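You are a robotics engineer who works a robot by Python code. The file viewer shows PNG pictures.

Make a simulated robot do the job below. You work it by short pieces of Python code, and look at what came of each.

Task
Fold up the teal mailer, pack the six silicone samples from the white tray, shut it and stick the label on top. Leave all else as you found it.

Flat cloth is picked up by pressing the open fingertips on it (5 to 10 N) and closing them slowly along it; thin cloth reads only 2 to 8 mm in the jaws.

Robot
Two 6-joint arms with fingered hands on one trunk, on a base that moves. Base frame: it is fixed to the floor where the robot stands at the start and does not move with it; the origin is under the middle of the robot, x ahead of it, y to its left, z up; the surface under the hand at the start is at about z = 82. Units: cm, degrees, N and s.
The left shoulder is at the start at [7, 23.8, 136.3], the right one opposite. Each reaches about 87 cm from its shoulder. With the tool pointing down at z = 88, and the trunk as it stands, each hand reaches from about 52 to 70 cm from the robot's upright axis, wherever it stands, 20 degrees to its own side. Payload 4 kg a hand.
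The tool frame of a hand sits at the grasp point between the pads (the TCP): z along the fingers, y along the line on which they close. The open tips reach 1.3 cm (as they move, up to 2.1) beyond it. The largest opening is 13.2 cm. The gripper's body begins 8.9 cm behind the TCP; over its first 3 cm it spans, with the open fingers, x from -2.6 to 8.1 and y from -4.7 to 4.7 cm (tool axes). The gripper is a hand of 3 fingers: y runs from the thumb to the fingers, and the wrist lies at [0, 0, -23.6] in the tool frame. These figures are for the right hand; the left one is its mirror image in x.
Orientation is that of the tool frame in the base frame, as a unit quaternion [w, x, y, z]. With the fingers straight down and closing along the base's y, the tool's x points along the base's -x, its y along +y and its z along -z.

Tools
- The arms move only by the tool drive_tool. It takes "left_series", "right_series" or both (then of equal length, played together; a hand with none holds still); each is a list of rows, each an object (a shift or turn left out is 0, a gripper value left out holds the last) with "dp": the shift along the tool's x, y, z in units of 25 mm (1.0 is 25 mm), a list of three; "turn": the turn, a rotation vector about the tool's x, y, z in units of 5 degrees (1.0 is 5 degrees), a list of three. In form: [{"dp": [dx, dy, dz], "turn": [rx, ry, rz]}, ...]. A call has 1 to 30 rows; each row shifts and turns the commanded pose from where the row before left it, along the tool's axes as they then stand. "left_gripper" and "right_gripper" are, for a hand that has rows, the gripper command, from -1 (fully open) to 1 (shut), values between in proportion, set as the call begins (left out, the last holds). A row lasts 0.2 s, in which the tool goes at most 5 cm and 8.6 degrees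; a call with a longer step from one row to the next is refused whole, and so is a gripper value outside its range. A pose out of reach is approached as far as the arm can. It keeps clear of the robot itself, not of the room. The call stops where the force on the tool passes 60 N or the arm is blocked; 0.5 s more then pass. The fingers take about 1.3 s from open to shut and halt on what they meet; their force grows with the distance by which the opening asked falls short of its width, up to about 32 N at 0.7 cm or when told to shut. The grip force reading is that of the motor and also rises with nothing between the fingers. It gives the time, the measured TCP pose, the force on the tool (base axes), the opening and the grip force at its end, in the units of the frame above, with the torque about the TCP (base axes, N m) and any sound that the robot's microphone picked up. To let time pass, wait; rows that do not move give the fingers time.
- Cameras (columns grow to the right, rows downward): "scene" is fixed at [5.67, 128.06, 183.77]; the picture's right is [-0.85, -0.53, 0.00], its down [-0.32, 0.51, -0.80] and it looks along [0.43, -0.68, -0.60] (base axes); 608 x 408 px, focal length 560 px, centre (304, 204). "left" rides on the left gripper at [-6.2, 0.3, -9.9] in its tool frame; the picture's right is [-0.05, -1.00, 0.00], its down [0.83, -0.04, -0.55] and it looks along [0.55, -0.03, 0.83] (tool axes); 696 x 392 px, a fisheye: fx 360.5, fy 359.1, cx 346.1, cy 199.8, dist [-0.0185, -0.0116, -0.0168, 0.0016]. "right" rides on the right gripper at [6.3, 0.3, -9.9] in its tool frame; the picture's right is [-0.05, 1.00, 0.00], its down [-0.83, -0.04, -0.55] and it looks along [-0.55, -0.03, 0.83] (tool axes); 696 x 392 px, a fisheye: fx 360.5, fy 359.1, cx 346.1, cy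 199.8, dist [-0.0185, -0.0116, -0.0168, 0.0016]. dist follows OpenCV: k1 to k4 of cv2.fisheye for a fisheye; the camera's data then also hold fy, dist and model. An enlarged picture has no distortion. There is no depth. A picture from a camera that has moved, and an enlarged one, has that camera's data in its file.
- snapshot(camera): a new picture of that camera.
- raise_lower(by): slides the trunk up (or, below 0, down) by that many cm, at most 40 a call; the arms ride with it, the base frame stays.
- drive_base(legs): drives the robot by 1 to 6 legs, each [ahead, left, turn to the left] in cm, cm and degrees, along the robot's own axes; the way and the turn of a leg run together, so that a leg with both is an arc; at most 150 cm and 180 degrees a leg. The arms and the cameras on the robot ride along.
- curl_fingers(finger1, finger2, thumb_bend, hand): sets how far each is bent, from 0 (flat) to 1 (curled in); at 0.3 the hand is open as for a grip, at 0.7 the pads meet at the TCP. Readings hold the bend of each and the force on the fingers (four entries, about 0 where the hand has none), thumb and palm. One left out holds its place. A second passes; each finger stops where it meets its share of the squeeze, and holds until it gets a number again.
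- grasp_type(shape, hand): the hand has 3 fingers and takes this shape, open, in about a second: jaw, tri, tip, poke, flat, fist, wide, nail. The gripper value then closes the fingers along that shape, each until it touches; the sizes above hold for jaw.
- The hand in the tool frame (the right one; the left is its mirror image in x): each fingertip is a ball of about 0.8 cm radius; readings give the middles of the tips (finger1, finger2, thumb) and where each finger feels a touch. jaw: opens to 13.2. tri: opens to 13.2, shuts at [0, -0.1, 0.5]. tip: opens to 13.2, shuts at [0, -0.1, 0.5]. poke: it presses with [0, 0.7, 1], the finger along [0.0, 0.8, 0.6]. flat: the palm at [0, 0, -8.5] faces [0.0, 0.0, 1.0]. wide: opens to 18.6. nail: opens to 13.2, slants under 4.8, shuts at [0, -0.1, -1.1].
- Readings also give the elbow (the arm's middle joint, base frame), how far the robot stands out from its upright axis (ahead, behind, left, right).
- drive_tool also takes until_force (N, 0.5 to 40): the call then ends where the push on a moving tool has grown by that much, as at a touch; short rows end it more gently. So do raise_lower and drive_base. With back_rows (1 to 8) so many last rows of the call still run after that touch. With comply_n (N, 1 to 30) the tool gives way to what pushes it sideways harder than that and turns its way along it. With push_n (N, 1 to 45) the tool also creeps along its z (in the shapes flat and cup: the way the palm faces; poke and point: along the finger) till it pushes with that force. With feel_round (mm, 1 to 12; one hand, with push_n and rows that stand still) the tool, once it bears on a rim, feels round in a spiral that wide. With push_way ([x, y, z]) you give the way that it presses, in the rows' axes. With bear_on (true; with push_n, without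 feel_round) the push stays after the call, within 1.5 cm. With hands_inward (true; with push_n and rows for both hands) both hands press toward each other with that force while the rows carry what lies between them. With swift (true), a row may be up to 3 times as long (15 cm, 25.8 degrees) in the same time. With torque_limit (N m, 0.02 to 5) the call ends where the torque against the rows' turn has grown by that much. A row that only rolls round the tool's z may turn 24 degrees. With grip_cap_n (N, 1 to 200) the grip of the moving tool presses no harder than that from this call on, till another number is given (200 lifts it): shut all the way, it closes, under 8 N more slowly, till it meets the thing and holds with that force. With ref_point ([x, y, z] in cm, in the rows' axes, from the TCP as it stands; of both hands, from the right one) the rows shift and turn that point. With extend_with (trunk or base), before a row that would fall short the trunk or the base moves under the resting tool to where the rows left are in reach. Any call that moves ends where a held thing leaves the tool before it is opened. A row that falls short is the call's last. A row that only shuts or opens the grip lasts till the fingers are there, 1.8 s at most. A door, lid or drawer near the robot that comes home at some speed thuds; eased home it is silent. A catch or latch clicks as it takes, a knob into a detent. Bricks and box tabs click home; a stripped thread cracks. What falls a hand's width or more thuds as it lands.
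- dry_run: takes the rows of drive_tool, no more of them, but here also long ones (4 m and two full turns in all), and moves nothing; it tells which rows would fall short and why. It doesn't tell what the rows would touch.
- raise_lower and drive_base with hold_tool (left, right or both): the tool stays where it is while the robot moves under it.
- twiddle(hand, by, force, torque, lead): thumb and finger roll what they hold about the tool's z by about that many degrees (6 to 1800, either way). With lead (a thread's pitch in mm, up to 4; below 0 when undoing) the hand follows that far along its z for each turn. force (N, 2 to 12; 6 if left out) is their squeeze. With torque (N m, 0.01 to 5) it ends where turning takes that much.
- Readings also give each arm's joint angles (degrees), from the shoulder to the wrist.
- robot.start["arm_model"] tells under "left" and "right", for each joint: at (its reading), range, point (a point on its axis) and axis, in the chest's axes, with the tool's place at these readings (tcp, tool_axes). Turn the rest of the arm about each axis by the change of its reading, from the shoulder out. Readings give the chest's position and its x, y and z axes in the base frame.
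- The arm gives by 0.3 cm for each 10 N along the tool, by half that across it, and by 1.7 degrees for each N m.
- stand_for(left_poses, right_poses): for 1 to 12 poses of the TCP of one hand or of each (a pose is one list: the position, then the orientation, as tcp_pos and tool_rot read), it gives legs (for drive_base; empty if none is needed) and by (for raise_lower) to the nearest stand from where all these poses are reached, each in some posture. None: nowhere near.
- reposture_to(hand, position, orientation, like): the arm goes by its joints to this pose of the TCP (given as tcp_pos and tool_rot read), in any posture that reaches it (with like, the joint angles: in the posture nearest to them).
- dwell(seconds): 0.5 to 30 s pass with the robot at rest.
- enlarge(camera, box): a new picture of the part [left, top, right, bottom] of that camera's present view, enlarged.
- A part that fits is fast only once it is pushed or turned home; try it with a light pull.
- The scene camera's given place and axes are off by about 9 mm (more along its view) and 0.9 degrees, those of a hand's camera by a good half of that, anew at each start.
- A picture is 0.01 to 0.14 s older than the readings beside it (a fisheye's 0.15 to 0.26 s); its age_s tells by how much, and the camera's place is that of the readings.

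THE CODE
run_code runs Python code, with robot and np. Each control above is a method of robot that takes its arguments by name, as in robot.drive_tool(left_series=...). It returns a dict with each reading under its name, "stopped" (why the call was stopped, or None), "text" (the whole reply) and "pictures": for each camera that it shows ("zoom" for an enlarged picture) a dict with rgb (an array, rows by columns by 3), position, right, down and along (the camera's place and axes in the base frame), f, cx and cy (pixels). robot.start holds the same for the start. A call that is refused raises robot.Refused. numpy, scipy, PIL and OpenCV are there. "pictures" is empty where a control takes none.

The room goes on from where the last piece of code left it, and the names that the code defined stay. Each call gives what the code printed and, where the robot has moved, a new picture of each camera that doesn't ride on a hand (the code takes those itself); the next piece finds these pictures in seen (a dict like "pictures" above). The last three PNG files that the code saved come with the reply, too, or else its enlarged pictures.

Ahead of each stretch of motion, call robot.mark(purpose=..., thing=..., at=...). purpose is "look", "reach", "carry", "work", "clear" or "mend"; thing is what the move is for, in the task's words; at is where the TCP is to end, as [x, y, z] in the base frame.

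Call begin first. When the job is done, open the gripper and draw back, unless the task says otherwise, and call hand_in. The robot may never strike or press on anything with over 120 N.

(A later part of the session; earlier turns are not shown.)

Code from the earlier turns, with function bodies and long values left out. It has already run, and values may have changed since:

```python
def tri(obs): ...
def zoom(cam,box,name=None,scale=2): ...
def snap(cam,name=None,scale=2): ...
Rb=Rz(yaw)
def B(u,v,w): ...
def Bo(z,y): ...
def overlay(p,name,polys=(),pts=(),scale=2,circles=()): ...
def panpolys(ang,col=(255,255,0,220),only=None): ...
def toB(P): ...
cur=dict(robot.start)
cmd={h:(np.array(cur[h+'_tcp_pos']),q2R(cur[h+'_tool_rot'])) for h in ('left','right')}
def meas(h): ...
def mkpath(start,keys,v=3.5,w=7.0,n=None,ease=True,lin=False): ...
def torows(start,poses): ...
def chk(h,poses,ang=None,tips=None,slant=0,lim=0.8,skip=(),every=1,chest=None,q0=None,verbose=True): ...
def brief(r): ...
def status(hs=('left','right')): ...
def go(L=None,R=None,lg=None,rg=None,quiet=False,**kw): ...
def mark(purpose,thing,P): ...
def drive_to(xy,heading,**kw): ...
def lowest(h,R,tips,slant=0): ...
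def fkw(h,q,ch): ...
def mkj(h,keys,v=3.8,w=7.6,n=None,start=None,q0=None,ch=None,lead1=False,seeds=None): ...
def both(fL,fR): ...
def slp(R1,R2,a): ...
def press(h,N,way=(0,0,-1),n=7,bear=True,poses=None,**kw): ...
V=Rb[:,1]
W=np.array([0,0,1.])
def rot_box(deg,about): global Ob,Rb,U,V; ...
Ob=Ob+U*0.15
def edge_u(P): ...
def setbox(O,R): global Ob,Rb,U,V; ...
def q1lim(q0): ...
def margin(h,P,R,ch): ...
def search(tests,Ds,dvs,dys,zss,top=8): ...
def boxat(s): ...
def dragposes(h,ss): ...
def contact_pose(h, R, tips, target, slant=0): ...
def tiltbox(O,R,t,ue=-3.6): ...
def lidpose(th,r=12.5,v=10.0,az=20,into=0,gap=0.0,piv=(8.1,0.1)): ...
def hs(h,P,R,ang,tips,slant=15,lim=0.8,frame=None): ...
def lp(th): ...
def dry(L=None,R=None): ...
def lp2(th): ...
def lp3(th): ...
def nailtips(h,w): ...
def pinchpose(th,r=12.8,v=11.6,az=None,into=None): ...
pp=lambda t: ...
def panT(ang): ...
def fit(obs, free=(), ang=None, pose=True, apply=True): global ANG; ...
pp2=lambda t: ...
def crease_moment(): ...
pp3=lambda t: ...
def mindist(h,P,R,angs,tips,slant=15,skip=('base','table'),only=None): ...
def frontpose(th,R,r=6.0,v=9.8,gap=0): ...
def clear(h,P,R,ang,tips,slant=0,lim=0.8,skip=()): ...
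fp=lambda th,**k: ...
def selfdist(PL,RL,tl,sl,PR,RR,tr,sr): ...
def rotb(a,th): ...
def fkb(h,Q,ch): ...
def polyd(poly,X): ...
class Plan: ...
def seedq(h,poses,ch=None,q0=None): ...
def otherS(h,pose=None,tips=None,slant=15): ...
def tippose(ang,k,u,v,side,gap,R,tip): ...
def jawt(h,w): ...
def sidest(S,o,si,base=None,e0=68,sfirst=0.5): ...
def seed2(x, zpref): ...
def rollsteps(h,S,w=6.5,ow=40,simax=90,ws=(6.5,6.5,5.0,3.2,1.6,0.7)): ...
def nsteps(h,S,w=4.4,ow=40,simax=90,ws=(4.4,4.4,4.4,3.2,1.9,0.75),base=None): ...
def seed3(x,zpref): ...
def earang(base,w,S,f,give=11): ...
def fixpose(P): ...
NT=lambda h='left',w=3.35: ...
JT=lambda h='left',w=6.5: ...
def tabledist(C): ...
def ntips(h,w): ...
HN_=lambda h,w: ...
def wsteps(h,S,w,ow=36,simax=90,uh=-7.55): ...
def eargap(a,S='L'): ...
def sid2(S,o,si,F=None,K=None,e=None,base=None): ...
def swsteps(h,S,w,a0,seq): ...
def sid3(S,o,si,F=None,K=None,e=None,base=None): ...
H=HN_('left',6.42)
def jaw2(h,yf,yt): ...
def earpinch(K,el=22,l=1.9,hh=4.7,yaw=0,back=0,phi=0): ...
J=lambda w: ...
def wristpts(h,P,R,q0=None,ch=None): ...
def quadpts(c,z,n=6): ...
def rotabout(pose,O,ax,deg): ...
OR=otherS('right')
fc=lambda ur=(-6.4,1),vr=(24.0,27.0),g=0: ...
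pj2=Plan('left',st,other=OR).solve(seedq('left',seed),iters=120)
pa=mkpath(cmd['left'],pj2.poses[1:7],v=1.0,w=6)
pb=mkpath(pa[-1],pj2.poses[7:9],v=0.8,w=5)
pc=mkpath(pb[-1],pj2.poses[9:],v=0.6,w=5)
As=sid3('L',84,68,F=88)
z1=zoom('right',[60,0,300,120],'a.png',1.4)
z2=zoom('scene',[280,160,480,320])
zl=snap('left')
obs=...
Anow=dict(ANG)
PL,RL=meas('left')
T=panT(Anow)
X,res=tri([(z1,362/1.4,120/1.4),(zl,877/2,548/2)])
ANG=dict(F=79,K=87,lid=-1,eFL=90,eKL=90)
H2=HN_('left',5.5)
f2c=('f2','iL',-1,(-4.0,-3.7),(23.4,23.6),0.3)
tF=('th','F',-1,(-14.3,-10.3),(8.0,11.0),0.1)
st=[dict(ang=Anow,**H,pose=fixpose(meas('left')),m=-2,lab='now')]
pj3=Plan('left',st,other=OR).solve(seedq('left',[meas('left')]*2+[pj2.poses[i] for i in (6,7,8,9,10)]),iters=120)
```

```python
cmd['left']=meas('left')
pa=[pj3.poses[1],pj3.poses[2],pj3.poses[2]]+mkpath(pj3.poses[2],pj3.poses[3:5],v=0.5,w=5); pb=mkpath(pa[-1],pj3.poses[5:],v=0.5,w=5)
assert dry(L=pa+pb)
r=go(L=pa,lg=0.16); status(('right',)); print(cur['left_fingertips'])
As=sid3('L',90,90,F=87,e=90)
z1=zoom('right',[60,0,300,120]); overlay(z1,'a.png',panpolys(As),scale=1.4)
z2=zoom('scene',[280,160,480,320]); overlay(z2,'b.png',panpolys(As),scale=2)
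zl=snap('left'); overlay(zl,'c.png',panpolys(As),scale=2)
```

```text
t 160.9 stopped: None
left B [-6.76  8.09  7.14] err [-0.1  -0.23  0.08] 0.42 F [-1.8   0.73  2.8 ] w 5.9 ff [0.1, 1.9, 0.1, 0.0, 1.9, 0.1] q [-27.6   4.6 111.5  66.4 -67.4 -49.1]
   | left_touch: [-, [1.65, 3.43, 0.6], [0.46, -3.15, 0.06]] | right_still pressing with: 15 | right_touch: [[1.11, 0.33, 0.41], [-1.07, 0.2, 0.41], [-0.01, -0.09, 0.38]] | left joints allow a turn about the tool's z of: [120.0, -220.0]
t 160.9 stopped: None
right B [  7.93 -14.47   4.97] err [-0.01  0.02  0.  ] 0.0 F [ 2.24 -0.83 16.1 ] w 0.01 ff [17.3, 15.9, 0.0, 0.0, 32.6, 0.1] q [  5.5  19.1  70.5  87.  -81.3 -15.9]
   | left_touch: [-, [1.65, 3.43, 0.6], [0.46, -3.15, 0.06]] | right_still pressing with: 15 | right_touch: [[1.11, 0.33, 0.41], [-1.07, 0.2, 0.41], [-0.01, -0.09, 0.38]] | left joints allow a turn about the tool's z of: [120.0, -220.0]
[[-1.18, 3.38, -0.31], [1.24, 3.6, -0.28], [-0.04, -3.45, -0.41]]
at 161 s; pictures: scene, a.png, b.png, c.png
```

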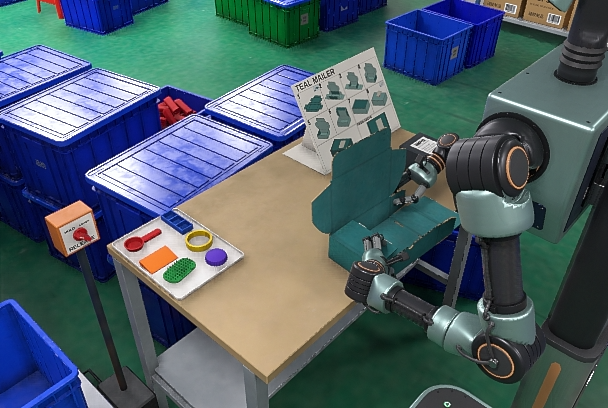

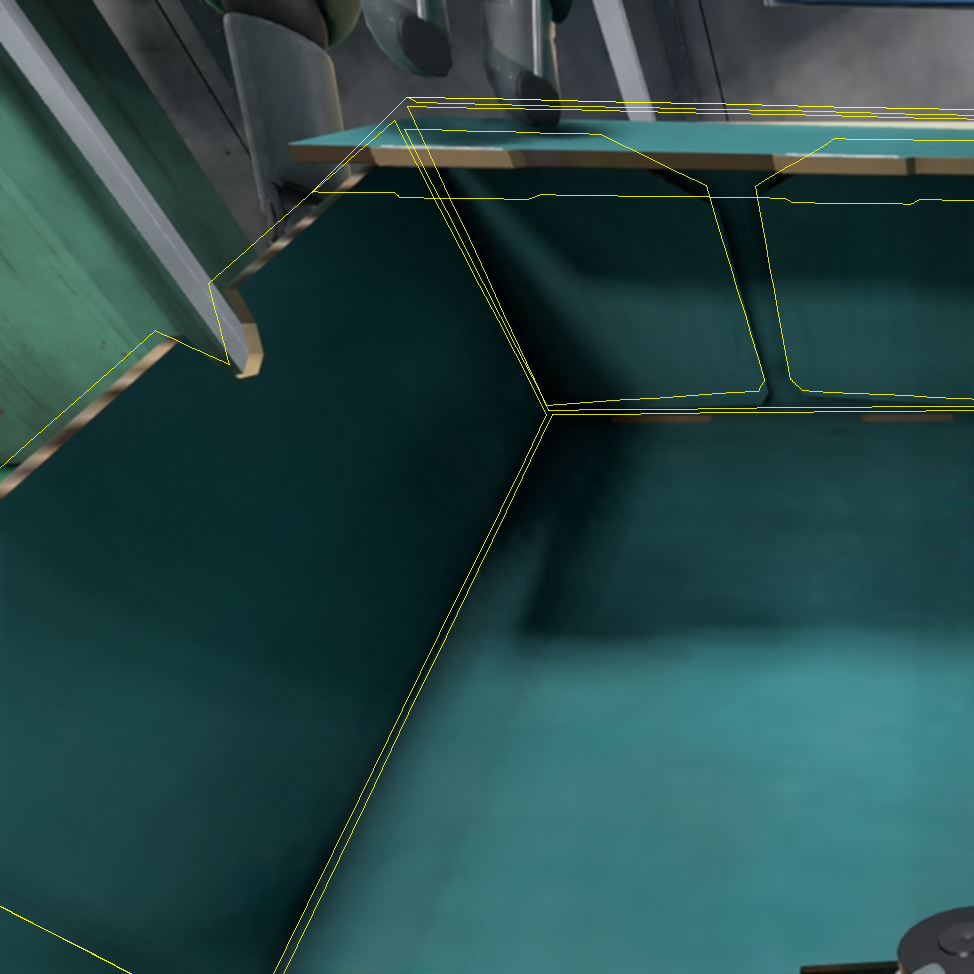

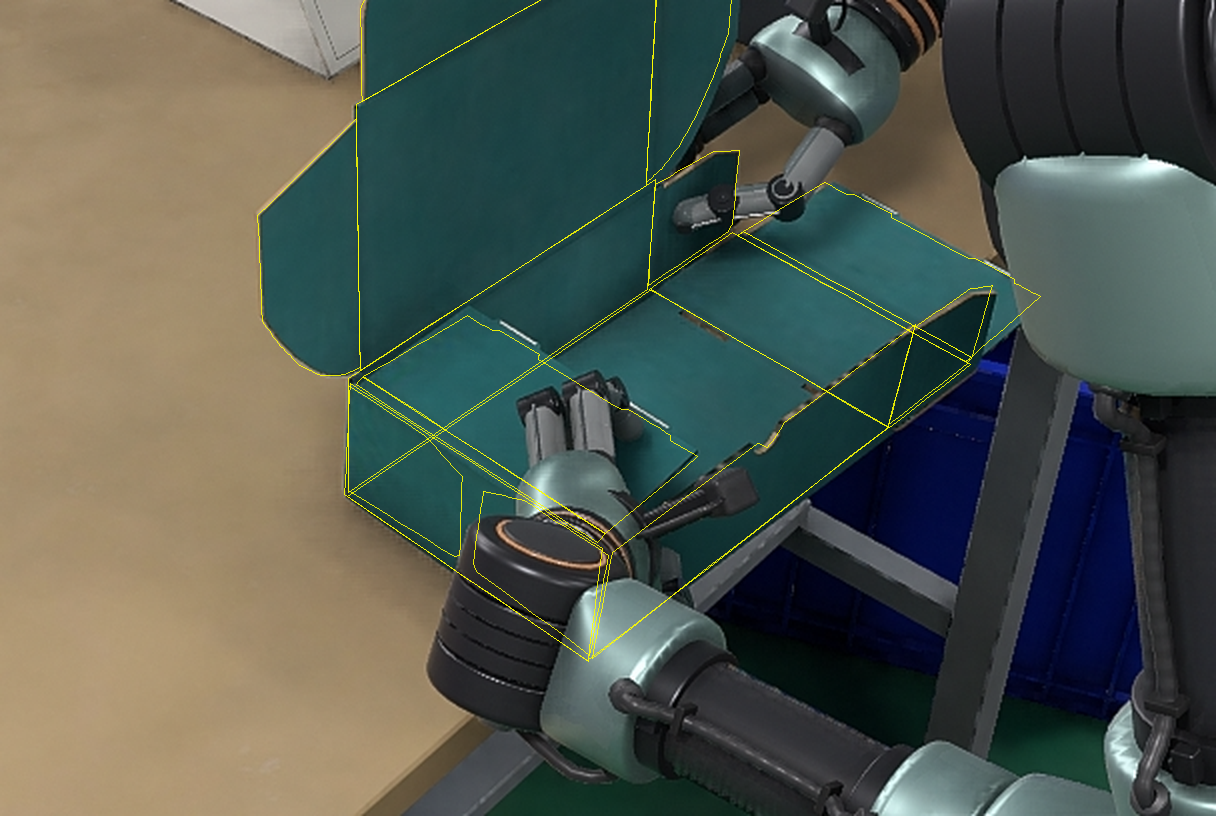

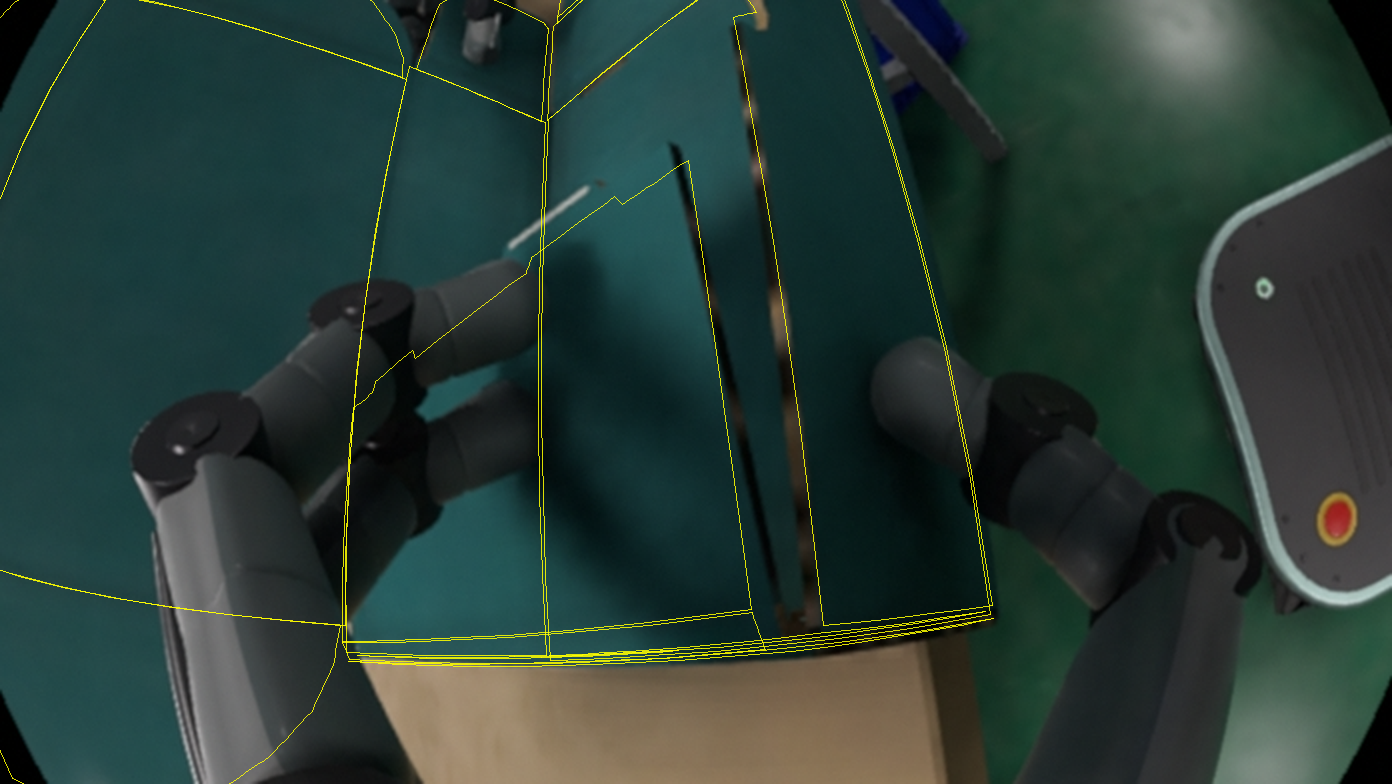

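```python
def ntips(h,w):
    m=1 if h=='right' else -1; y=w/2+0.8; z=np.interp(w,[3.35,4.3,5.3,6.42,9,13.2],[-1.15,-0.8,-0.33,-0.02,0.45,0.5])
    return [[1.2*m,y,z],[-1.2*m,y,z],[0,-y-.08,z-0.08]]
HN_=lambda h,w: dict(tips=ntips(h,w),slant=float(np.interp(w,[3.35,5.3,6.42,9],[72,42,25,10])))
setbox(Ob-W*0.2,Rb)
PL,RL=meas('left'); Anow=sid3('L',91,85,F=89,e=90); T=panT(Anow)
for k,t in (('iL',0),('iL',1),('F',2)): print(k,T[k][0].T@(PL+RL@np.array(cur['left_fingertips'][t])-T[k][1]),toB(PL+RL@np.array(cur['left_fingertips'][t])))
H3=HN_('left',5.35); H4=HN_('left',3.3)
fc=lambda ur=(-6.0,-1),vr=(23.4,25.5):('f','iL',-1,ur,vr,0.15)
tF=('th','F',-1,(-14.3,-10.5),(8.0,11.8),0.05); tO=lambda g=0.05,ur=(-7,0):('th','oL',-1,ur,(14.8,19),g)
EA=[('any','eFL',-1),('any','eKL',-1)]
st=[dict(ang=Anow,**H3,pose=fixpose(meas('left')),m=-2,lab='now',con=[fc((-9,9),(20,29))])]
st+=[dict(ang=sid3('L',90,si,F=88,e=90),**H3,con=[fc(),tF],m=0.5,lab='%d'%si,slip=0.5,allow=EA) for si in (96,107,118)]
st+=[dict(ang=sid3('L',89,si,F=f,e=90),**H3,con=[fc()],m=0.45,lab='go',slip=0.5) for si,f in ((122,85),(124,84),(124,84),(124,84),(124,84))]
st+=[dict(ang=sid3('L',89,126,F=84,e=90),**H3,con=[fc(),tO(0.3)],m=0.5,lab='126',slip=0.4,allow=EA)]
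st+=[dict(ang=sid3('L',90,si,F=85,e=90),**H3,con=[fc((-5.5,0),(24,26)),tO(ur=(-5.5,0))],m=0.5,lab='%d'%si,slip=0.3,allow=EA) for si in (134,144)]
xw=lambda P,R,C:[6*(R[:,0]@V),0]
st+=[dict(ang=sid3('L',90,si,F=86,e=90),**H4,con=[fc((-4.5,0),(24.6,26)),tO(ur=(-4.5,0))],m=0.5,lab='%d'%si,slip=0.2,allow=EA,fn=xw) for si in (158,)]
Rf=Bo((0.35,-0.45,-0.82),(-0.16,-0.9,0.42))
seed=[meas('left')]+[(PL-W*d,RL) for d in (0.6,1.2,1.7)]+[(B(*x),slp(RL,Rf,a)) for x,a in zip([(-7,9.3,5.4),(-7.3,10.3,5.4),(-7.2,11.2,5.4),(-6.6,11.6,5.3),(-5.8,11.6,5.2),(-5,11.4,5),(-4.2,11.3,4.6),(-3.7,11.3,4.2),(-3,11.3,3)],(0.1,0.25,0.4,0.55,0.7,0.8,0.9,0.95,1))]
pj4=Plan('left',st,other=OR).solve(seedq('left',seed),iters=150); pj4.show(lim=0.6)
for P,R in pj4.poses: print(toB(P+R@np.array(H3['tips'][2])).round(1),end=' ')
```

```text
iL [-5.29 25.29 -2.07] [-5.29  7.29 10.52]
iL [-3.6  23.86 -1.06] [-3.6   8.65  9.42]
F [-12.99   8.76  -1.02] [-9.3   8.76  5.07]
0 now P [-6.8  8.1  7.3] z [ 0.36 -0.81 -0.47] y [ 0.69 -0.11  0.72] q [-27.   5. 111.  67. -67. -49.] uv [-3.7 23.9] v0.1 {'F': ('thtip', 0.2), 'iL': ('f2tip', 0.1)}
1 96 P [-6.9  8.7  6.6] z [ 0.34 -0.8  -0.5 ] y [ 0.64 -0.2   0.74] q [-26.   6. 111.  65. -69. -52.] uv [ -3.9  23.5 -12.1   9.7] v0.0 {'F': ('thtip', 0.0), 'iL': ('f2tip', 0.1)}
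2 107 P [-7.   8.9  5.9] z [ 0.31 -0.78 -0.54] y [ 0.61 -0.27  0.74] q [-25.   6. 111.  62. -71. -55.] uv [ -4.1  23.4 -11.4  10.2] v0.0 {'F': ('thtip', 0.0), 'iL': ('f2tip', 0.2)}
3 118 P [-7.   9.1  5.2] z [ 0.28 -0.76 -0.58] y [ 0.59 -0.35  0.73] q [-24.   5. 111.  58. -73. -56.] uv [ -4.2  23.5 -10.8  10.7] v0.0 {'F': ('thtip', 0.1), 'iL': ('f2tip', 0.2)}
4 go P [-7.7  9.7  5. ] z [ 0.24 -0.73 -0.64] y [ 0.55 -0.44  0.71] q [-24.   5. 113.  53. -76. -58.] uv [-4.9 23.4] v0.0 {'F': ('thtip', 0.4), 'iL': ('f2tip', 0.1)}
5 go P [-8.  10.2  4.9] z [ 0.2  -0.69 -0.7 ] y [ 0.48 -0.55  0.68] q [-23.   3. 115.  48. -81. -61.] uv [-5.4 23.4] v0.0 {'F': ('thtip', 0.4), 'eFL': ('thtip', 0.5), 'iL': ('f2tip', 0.1)}
6 go P [-7.8 10.7  4.9] z [ 0.18 -0.64 -0.75] y [ 0.37 -0.66  0.65] q [-22.   2. 116.  42. -84. -68.] uv [-5.6 23.4] v0.1 {'F': ('f1tip', 0.4), 'eFL': ('thtip', 0.4), 'oL': ('thtip', 0.3), 'iL': ('f2tip', 0.1)}
7 go P [-6.5 11.   4.7] z [ 0.19 -0.61 -0.77] y [ 0.19 -0.75  0.64] q [-21.   0. 115.  39. -85. -78.] uv [-5.3 23.7] v0.0 {'oL': ('thtip', 0.4), 'iL': ('f2tip', 0.1)}
8 go P [-4.5 11.1  4.7] z [ 0.23 -0.59 -0.77] y [-0.02 -0.8   0.6 ] q [-18.  -1. 114.  37. -84. -91.] uv [-5.1 24. ] v0.0 {'iL': ('f1tip', 0.2)}
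9 126 P [-2.8 10.7  4.7] z [ 0.27 -0.58 -0.77] y [-0.21 -0.81  0.54] q [ -17.   -2.  113.   35.  -81. -103.] uv [-4.7 24.6 -2.2 15.4] v0.0 {'eFL': ('thtip', 0.6), 'oL': ('thtip', 0.3), 'iL': ('f1tip', 0.2)}
10 134 P [-2.4 10.4  4.3] z [ 0.33 -0.57 -0.75] y [-0.36 -0.81  0.46] q [ -19.   -4.  112.   34.  -77. -114.] uv [-4.7 25.1 -1.2 15.2] v0.0 {'eFL': ('thtip', 0.2), 'oL': ('thtip', 0.0), 'iL': ('f1tip', 0.1)}
11 144 P [-2.  10.4  3.5] z [ 0.41 -0.56 -0.73] y [-0.44 -0.82  0.38] q [ -21.   -4.  112.   35.  -70. -122.] uv [-4.6 25.7 -0.6 14.7] v0.2 {'F': ('f1m', 0.5), 'eFL': ('thtip', 0.3), 'oL': ('thtip', 0.1), 'iL': ('f1tip', 0.2)}
12 158 P [-1.5 10.7  3.5] z [ 0.51 -0.53 -0.68] y [-0.38 -0.85  0.37] q [ -25.   -5.  112.   36.  -61. -123.] uv [-3.8 24.6 -1.1 15.7] v0.2 {'F': ('f1PIP', 0.5), 'eFL': ('thtip', 0.2), 'oL': ('thtip', 0.0), 'iL': ('f1tip', 0.1)}
cost 4.89 viol 0.52 path 12 cm 99 deg
[-9.3  8.8  5. ] [-9.3  9.7  4.2] [-9.3 10.2  3.5] [-9.2 10.7  2.8] [-9.8 11.6  2.8] [-9.8 12.4  2.8] [-9.2 13.3  2.9] [-7.3 13.9  2.7] [-4.5 14.2  2.9] [-2.2 13.8  3.1] [-1.2 13.5  2.9] [-0.6 13.5  2.5] [-0.3 13.9  2.5]
at 161 s; pictures: none, as the robot has not moved
```

```python
for i in range(9,13): st[i]['zdir']=((0.08,-0.48,-0.87),2.0+i-9); st[i]['ydir']=((0,-0.88,0.47),1.0+i-9)
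pj4=Plan('left',st,other=OR).solve(pj4.Q,iters=150); pj4.show(lim=0.6)
cmd['left']=meas('left')
pa=mkpath(cmd['left'],pj4.poses[1:4],v=0.7,w=5); assert dry(L=pa)
mark('work','left inner wall of the teal mailer',pj4.poses[-1][0])
r=go(L=pa); status(('right',))
As=sid3('L',90,118,F=88,e=90)
z1=zoom('right',[60,0,300,120]); overlay(z1,'a.png',panpolys(As),scale=1.4)
z2=zoom('scene',[280,160,480,320]); overlay(z2,'b.png',panpolys(As),scale=2)
zl=snap('left'); overlay(zl,'c.png',panpolys(As),scale=2)
```

```text
0 now P [-6.8  8.1  7.3] z [ 0.36 -0.81 -0.47] y [ 0.69 -0.11  0.72] q [-27.   5. 111.  67. -67. -49.] uv [-3.7 23.9] v0.1 {'F': ('thtip', 0.2), 'iL': ('f2tip', 0.1)}
1 96 P [-6.9  8.8  6.6] z [ 0.33 -0.79 -0.51] y [ 0.64 -0.21  0.74] q [-26.   6. 111.  64. -69. -52.] uv [ -3.9  23.4 -12.1   9.8] v0.0 {'F': ('thtip', 0.0), 'iL': ('f2tip', 0.1)}
2 107 P [-7.   9.   5.9] z [ 0.3  -0.78 -0.55] y [ 0.61 -0.29  0.73] q [-25.   6. 111.  61. -72. -54.] uv [ -4.1  23.4 -11.5  10.3] v0.0 {'F': ('thtip', 0.1), 'iL': ('f2tip', 0.2)}
3 118 P [-7.1  9.2  5.2] z [ 0.26 -0.75 -0.6 ] y [ 0.58 -0.37  0.72] q [-24.   5. 111.  56. -75. -56.] uv [ -4.2  23.5 -10.8  10.9] v0.0 {'F': ('thtip', 0.1), 'iL': ('f2tip', 0.2)}
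4 go P [-7.8  9.8  5. ] z [ 0.22 -0.72 -0.66] y [ 0.54 -0.47  0.7 ] q [-24.   4. 113.  52. -78. -58.] uv [-5.  23.5] v0.0 {'F': ('thtip', 0.4), 'iL': ('f2tip', 0.1)}
5 go P [-8.  10.3  5. ] z [ 0.19 -0.67 -0.71] y [ 0.47 -0.58  0.67] q [-23.   3. 115.  46. -82. -62.] uv [-5.5 23.4] v0.0 {'F': ('thtip', 0.4), 'eFL': ('thtip', 0.5), 'iL': ('f2tip', 0.1)}
6 go P [-7.7 10.8  4.9] z [ 0.16 -0.63 -0.76] y [ 0.35 -0.68  0.64] q [-21.   1. 116.  41. -86. -69.] uv [-5.6 23.4] v0.1 {'F': ('f1tip', 0.4), 'eFL': ('thtip', 0.4), 'oL': ('thtip', 0.3), 'iL': ('f2tip', 0.1)}
7 go P [-6.6 11.1  4.7] z [ 0.17 -0.61 -0.78] y [ 0.17 -0.76  0.63] q [-20.   0. 115.  38. -87. -79.] uv [-5.5 23.7] v0.0 {'oL': ('thtip', 0.5), 'iL': ('f2tip', 0.1)}
8 go P [-4.8 11.1  4.7] z [ 0.18 -0.58 -0.79] y [-0.02 -0.81  0.59] q [-17.  -1. 113.  35. -88. -91.] uv [-5.4 24.1] v0.0 {'iL': ('f1tip', 0.2)}
9 126 P [-3.5 10.7  4.7] z [ 0.18 -0.56 -0.8 ] y [-0.21 -0.82  0.53] q [ -15.   -4.  112.   32.  -88. -102.] uv [-5.3 24.6 -2.8 15.4] v0.1 {'eFL': ('thtip', 0.6), 'oL': ('thtip', 0.3), 'iL': ('f1tip', 0.2)}
10 134 P [-3.2 10.4  4.2] z [ 0.19 -0.55 -0.81] y [-0.35 -0.81  0.47] q [ -14.   -5.  111.   30.  -88. -112.] uv [-5.5 24.9 -2.  15.1] v0.7 {'eFL': ('thtip', 0.3), 'oL': ('thtip', 0.1), 'iL': ('f1tip', 0.1)}
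11 144 P [-3.  10.5  3.5] z [ 0.19 -0.54 -0.82] y [-0.41 -0.8   0.44] q [ -14.   -5.  110.   29.  -87. -116.] uv [-5.5 25.1 -1.6 14.6] v3.0 {'eFL': ('thtip', 0.3), 'oL': ('thtip', 0.1), 'iL': ('f1tip', 0.2)}
12 158 P [-2.9 10.7  2.7] z [ 0.2  -0.53 -0.82] y [-0.23 -0.84  0.49] q [ -14.   -5.  109.   28.  -85. -105.] uv [-4.5 24.5 -2.5 14.8] v1.8 {'eFL': ('thtip', 0.2), 'oL': ('thtip', 0.0), 'iL': ('f1tip', 0.1)}
cost 10.80 viol 5.74 path 11 cm 98 deg
t 162.5 stopped: None
left B [-6.91  9.22  5.11] err [ 0.16 -0.01 -0.09] 0.44 F [ 0.78 -0.75  2.6 ] w 5.48 ff [0.0, 2.2, 0.1, 0.1, 1.0, 0.1] q [-24.1   4.1 111.3  56.1 -74.8 -56.5]
   | left_touch: [-, [1.6, 3.34, 0.22], [0.57, -3.03, -0.26]] | right_still pressing with: 15 | right_touch: [[1.2, 0.23, 0.41], [-1.08, 0.18, 0.37], [0.07, -0.05, 0.4]] | left joints allow a turn about the tool's z of: [110.0, -220.0]
t 162.5 stopped: None
right B [  7.93 -14.47   5.16] err [-0.01  0.02 -0.01] 0.11 F [ 1.29 -0.74 16.1 ] w 0.01 ff [17.4, 16.1, 0.0, 0.0, 32.9, 0.0] q [  5.5  19.1  70.5  87.  -81.4 -15.8]
   | left_touch: [-, [1.6, 3.34, 0.22], [0.57, -3.03, -0.26]] | right_still pressing with: 15 | right_touch: [[1.2, 0.23, 0.41], [-1.08, 0.18, 0.37], [0.07, -0.05, 0.4]] | left joints allow a turn about the tool's z of: [110.0, -220.0]
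at 163 s; pictures: scene, a.png, b.png, c.png
```

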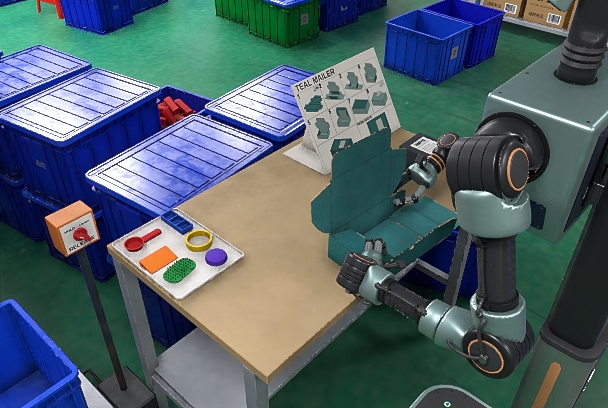

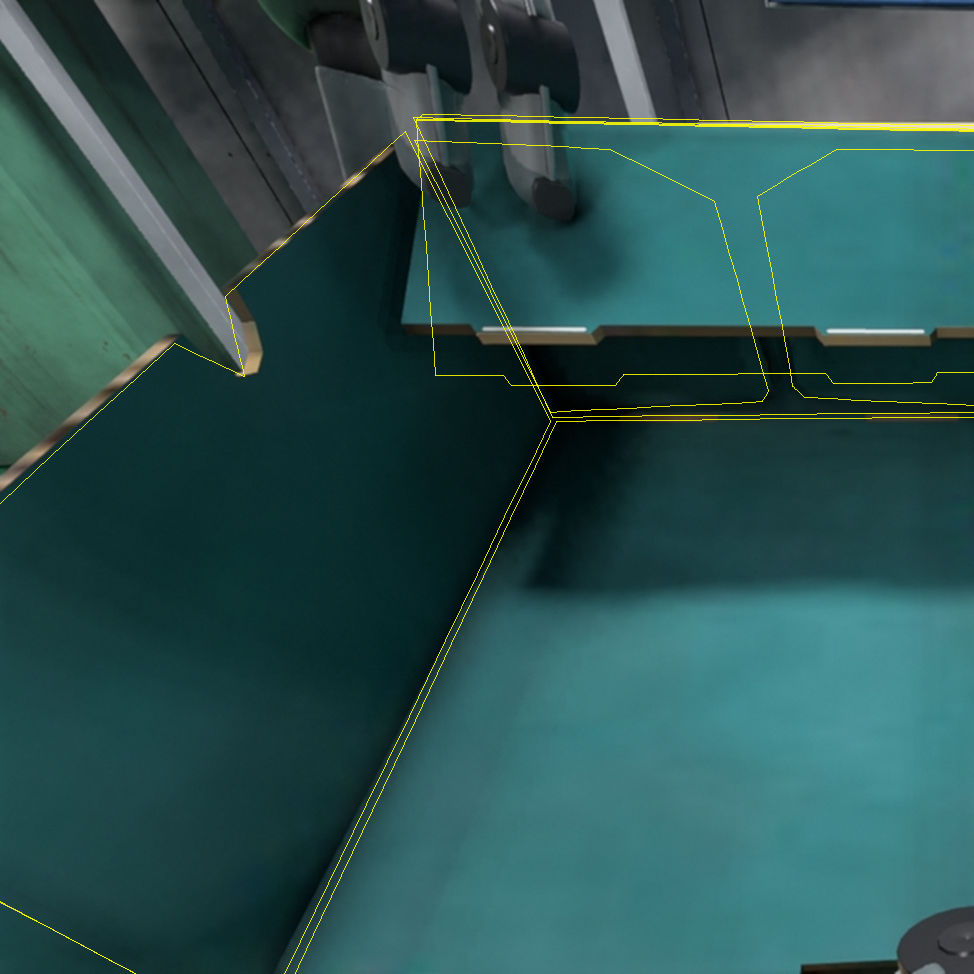

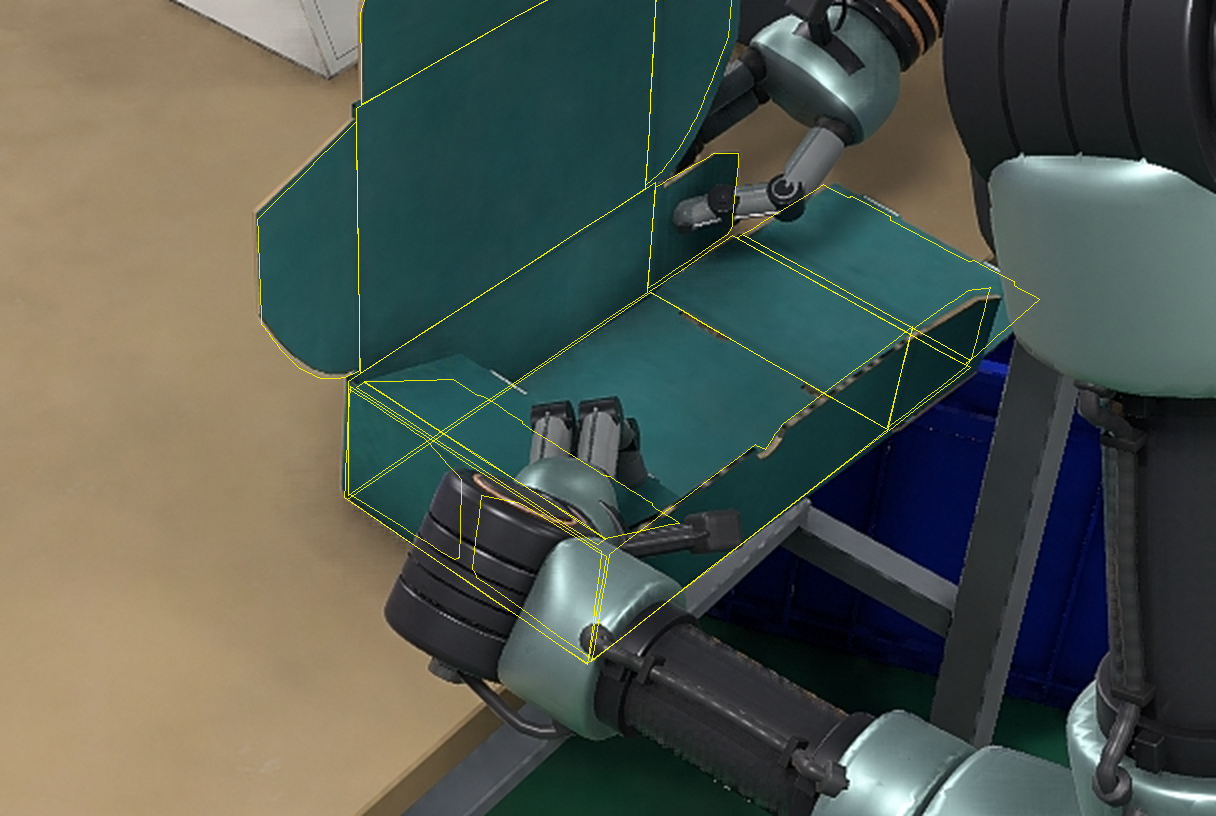

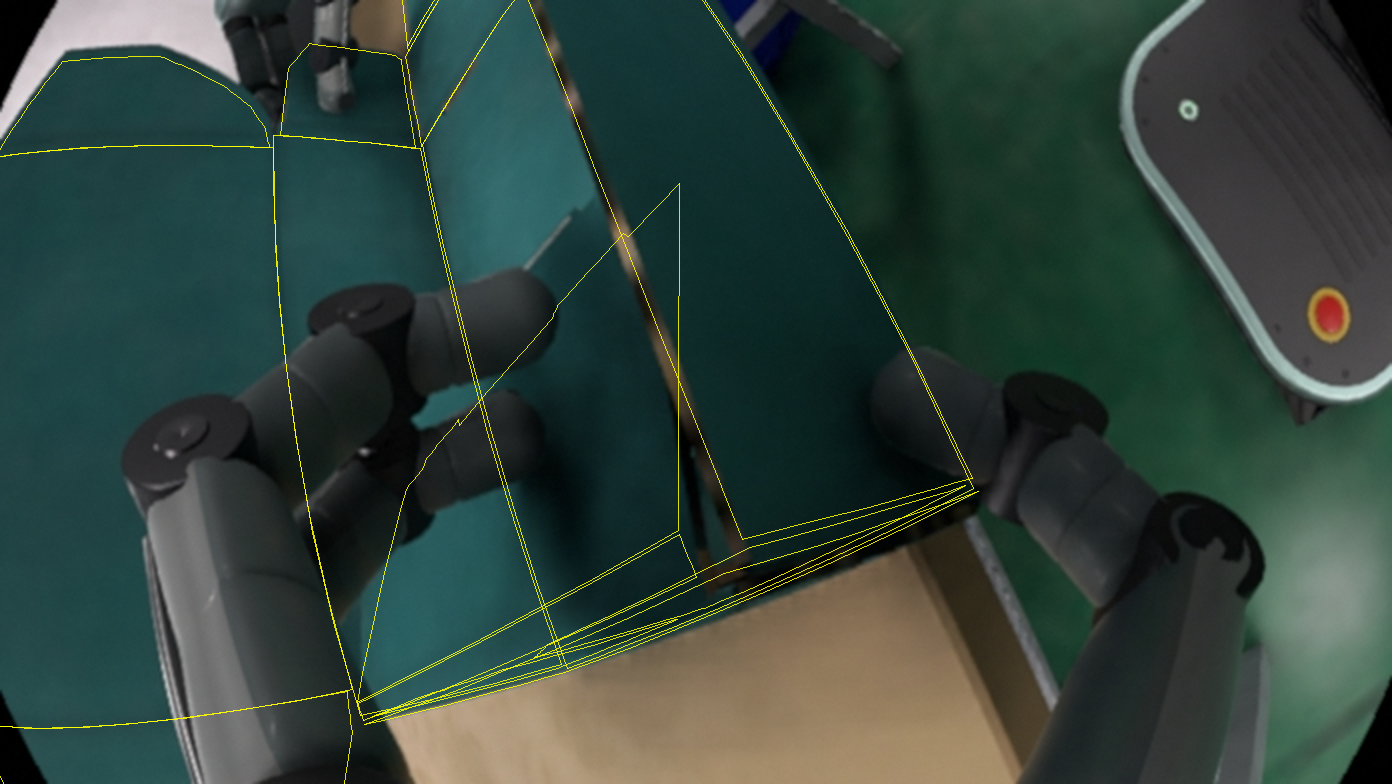

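```python
obs=[(z2,821,181,2,'iR',7.5,-28,0),(z2,254,214,2,'flL',28.5,18.1,0),(z2,345,493,2,'base',8.1,12.45,0),(z2,460,353,2,'iL',7.5,28,0),(z2,1000,297,2,'eFR',-13.8,-19.95,0),
(z1,403,135,1.4,'F',-15.5,12.25,0),(z1,402,328,1.4,'iL',-7.5,28,0),(z1,553,420,1.4,'base',-8.1,12.35,0.1),(z1,228,295,1.4,'F',-15.5,1.1,0),
(zl,757,570,2,'F',-15.5,12.25,0),(zl,975,510,2,'base',-8.1,12.45,0),(zl,712,597,2,'oL',-8.2,20.05,0),(zl,362,724,2,'oL',8.2,20.05,0)]
a=fit(obs,free=('F','K','oL','sL'),ang=sid3('L',90,108,F=87,e=90)); Anow=dict(ANG); ANG=dict(F=84,K=87,lid=-1,eFL=90,eKL=90)
PL,RL=meas('left'); T=panT(Anow)
for k,t in (('iL',0),('iL',1),('F',2)): print(k,T[k][0].T@(PL+RL@np.array(cur['left_fingertips'][t])-T[k][1]),toB(PL+RL@np.array(cur['left_fingertips'][t])))
fc=lambda ur=(-6.0,-1),vr=(23.6,25.5):('f','iL',-1,ur,vr,0.0)
tO=lambda g=0.0,ur=(-7,0):('th','oL',-1,ur,(14.9,19),g)
st=[dict(ang=Anow,**H3,pose=fixpose(meas('left')),m=-2,lab='now',con=[fc((-9,9),(20,29))])]
st+=[dict(ang=sid3('L',89,si,F=f,e=90),**H3,con=[fc()],m=0.5,lab='go',slip=0.5) for si,f in ((115,85),(119,84),(121,84),(122,84),(123,84))]
st+=[dict(ang=sid3('L',89,125,F=84,e=90),**H3,con=[fc(),tO(0.3)],m=0.5,lab='125',slip=0.4,allow=EA)]
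st+=[dict(ang=sid3('L',90,si,F=85,e=90),**H3,con=[fc((-5.5,0),(24,26)),tO(ur=(-5.5,0))],m=0.5,lab='%d'%si,slip=0.3,allow=EA,zdir=((0.1,-0.5,-0.86),2),ydir=((0,-0.88,0.47),2)) for si in (134,)]
st+=[dict(ang=sid3('L',90,si,F=86,e=90),**H4,con=[fc((-4.5,0),(24.4,26)),tO(ur=(-4.5,0))],m=0.5,lab='%d'%si,slip=0.2,allow=EA,fn=xw,zdir=((0.1,-0.5,-0.86),3),ydir=((0,-0.88,0.47),3)) for si in (152,)]
pj5=Plan('left',st,other=OR).solve(pj4.Q[[3,4,5,6,7,8,9,10,12]],iters=150); pj5.show(lim=0.6)
for P,R in pj5.poses: print(toB(P+R@np.array(H3['tips'][2])).round(1),end=' ')
```

```text
dpose [ 0.11  0.13 -0.54] {'F': 84.7, 'K': 86.9, 'oL': 90.8, 'sL': 79.7} res [0.42 0.14 0.25 0.07 0.35 0.09 0.13 0.34 0.19 0.24 0.21 0.12 0.04]
iL [-6.28 24.48 -1.57] [-6.28  7.6   8.32]
iL [-4.31 23.53 -0.56] [-4.31  8.8   7.64]
F [-11.04  10.8   -0.9 ] [-9.36 10.8   3.03]
0 now P [-7.1  9.   5.2] z [ 0.26 -0.75 -0.6 ] y [ 0.58 -0.37  0.72] q [-23.   5. 111.  57. -75. -56.] uv [-4.3 23.8] v9.0 {'F': ('thtip', -0.1), 'iL': ('f2tip', -0.5)}
1 go P [-7.9  9.7  5.2] z [ 0.2  -0.71 -0.68] y [ 0.53 -0.5   0.68] q [-23.   4. 114.  50. -81. -58.] uv [-5.1 23.7] v0.0 {'F': ('thtip', 0.5), 'iL': ('f2tip', -0.0)}
2 go P [-8.1 10.4  5.1] z [ 0.16 -0.65 -0.74] y [ 0.44 -0.62  0.64] q [-21.   2. 115.  43. -86. -63.] uv [-5.6 23.6] v0.0 {'F': ('thtip', 0.4), 'eFL': ('thtip', 0.5), 'iL': ('f2tip', -0.0)}
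3 go P [-7.5 11.   4.9] z [ 0.14 -0.6  -0.79] y [ 0.3  -0.73  0.61] q [-19.   0. 115.  38. -89. -71.] uv [-5.5 23.6] v0.1 {'F': ('f1tip', 0.5), 'eFL': ('thtip', 0.6), 'oL': ('thtip', 0.4), 'iL': ('f2tip', -0.0)}
4 go P [-6.2 11.2  4.7] z [ 0.15 -0.58 -0.8 ] y [ 0.13 -0.8   0.59] q [-17.  -1. 114.  35. -90. -82.] uv [-5.5 23.8] v0.0 {'iL': ('f2tip', 0.0)}
5 go P [-4.5 11.1  4.7] z [ 0.17 -0.56 -0.81] y [-0.06 -0.82  0.56] q [-16.  -2. 113.  33. -89. -93.] uv [-5.5 24.2] v0.0 {'iL': ('f1tip', 0.0)}
6 125 P [-3.5 10.6  4.6] z [ 0.2  -0.56 -0.81] y [-0.22 -0.83  0.52] q [ -15.   -4.  112.   31.  -88. -103.] uv [-5.3 24.7 -2.8 15.4] v0.0 {'eFL': ('thtip', 0.6), 'oL': ('thtip', 0.3), 'iL': ('f1tip', -0.0)}
7 134 P [-3.3 10.3  3.8] z [ 0.23 -0.54 -0.81] y [-0.3  -0.83  0.47] q [ -16.   -5.  111.   29.  -85. -109.] uv [-5.4 25.3 -2.3 14.7] v1.0 {'eFL': ('thtip', 0.3), 'oL': ('thtip', 0.1), 'iL': ('f1tip', 0.1)}
8 152 P [-2.9 10.6  3.1] z [ 0.25 -0.53 -0.81] y [-0.21 -0.85  0.49] q [ -16.   -5.  110.   29.  -83. -105.] uv [-4.5 24.4 -2.7 15.1] v0.8 {'eFL': ('thtip', 0.2), 'oL': ('thtip', -0.0), 'iL': ('f1tip', -0.0)}
cost 14.04 viol 10.84 path 8 cm 70 deg
[-9.3 10.6  2.8] [-9.8 11.8  3.1] [-9.7 12.9  3.1] [-8.6 13.8  3.1] [-6.7 14.3  2.9] [-4.4 14.3  3. ] [-2.8 13.8  3.1] [-2.3 13.5  2.5] [-2.2 13.9  1.7]
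at 163 s; pictures: none, as the robot has not moved
```

```python
cmd['left']=meas('left')
Kk=[(P-W*0.2,R) for P,R in pj5.poses[1:8]]
pa=mkpath(cmd['left'],Kk,v=1.0,w=6.5); print(len(pa)); assert dry(L=pa)
r=go(L=pa); status(('right',)); print(cur['left_fingertips'])
As=sid3('L',90,134,F=85,e=90)
z1=zoom('right',[60,0,300,120]); overlay(z1,'a.png',panpolys(As),scale=1.4)
z2=zoom('scene',[280,160,480,320]); overlay(z2,'b.png',panpolys(As),scale=2)
zl=snap('left'); overlay(zl,'c.png',panpolys(As),scale=2)
```

```text
12
t 163.6 stopped: stopped in row 3 (left hand): the held thing left the tool; the commanded pose is now the measured one
left B [-7.52  9.35  5.09] err [-4.24 -0.99  1.46] 58.86 F [-1.06 -0.76  2.6 ] w 5.56 ff [0.0, 2.5, 0.1, 0.0, 0.1, 0.0] q [-24.1   3.8 112.6  53.3 -76.7 -57.3]
   | left_touch: [-, [1.62, 3.41, 0.28], -] | right_still pressing with: 15 | right_touch: [[1.15, 0.27, 0.4], [-1.13, 0.15, 0.4], [-0.09, 0.01, 0.36]] | left joints allow a turn about the tool's z of: [110.0, -230.0] | stopped in row 3 (left hand): the held thing left the tool; the commanded pose is now the measured one
t 163.6 stopped: stopped in row 3 (left hand): the held thing left the tool; the commanded pose is now the measured one
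right B [  7.95 -14.53   5.16] err [-0.02  0.01 -0.01] 0.16 F [ 1.23 -0.43 16.5 ] w 0.01 ff [17.3, 15.9, 0.0, 0.1, 32.9, 0.0] q [  5.5  19.1  70.5  87.  -81.4 -15.8]
   | left_touch: [-, [1.62, 3.41, 0.28], -] | right_still pressing with: 15 | right_touch: [[1.15, 0.27, 0.4], [-1.13, 0.15, 0.4], [-0.09, 0.01, 0.36]] | left joints allow a turn about the tool's z of: [110.0, -230.0] | stopped in row 3 (left hand): the held thing left the tool; the commanded pose is now the measured one
[[-1.2, 3.46, -0.62], [1.23, 3.7, -0.69], [0.04, -3.7, -0.7]]
at 164 s; pictures: scene, a.png, b.png, c.png
```

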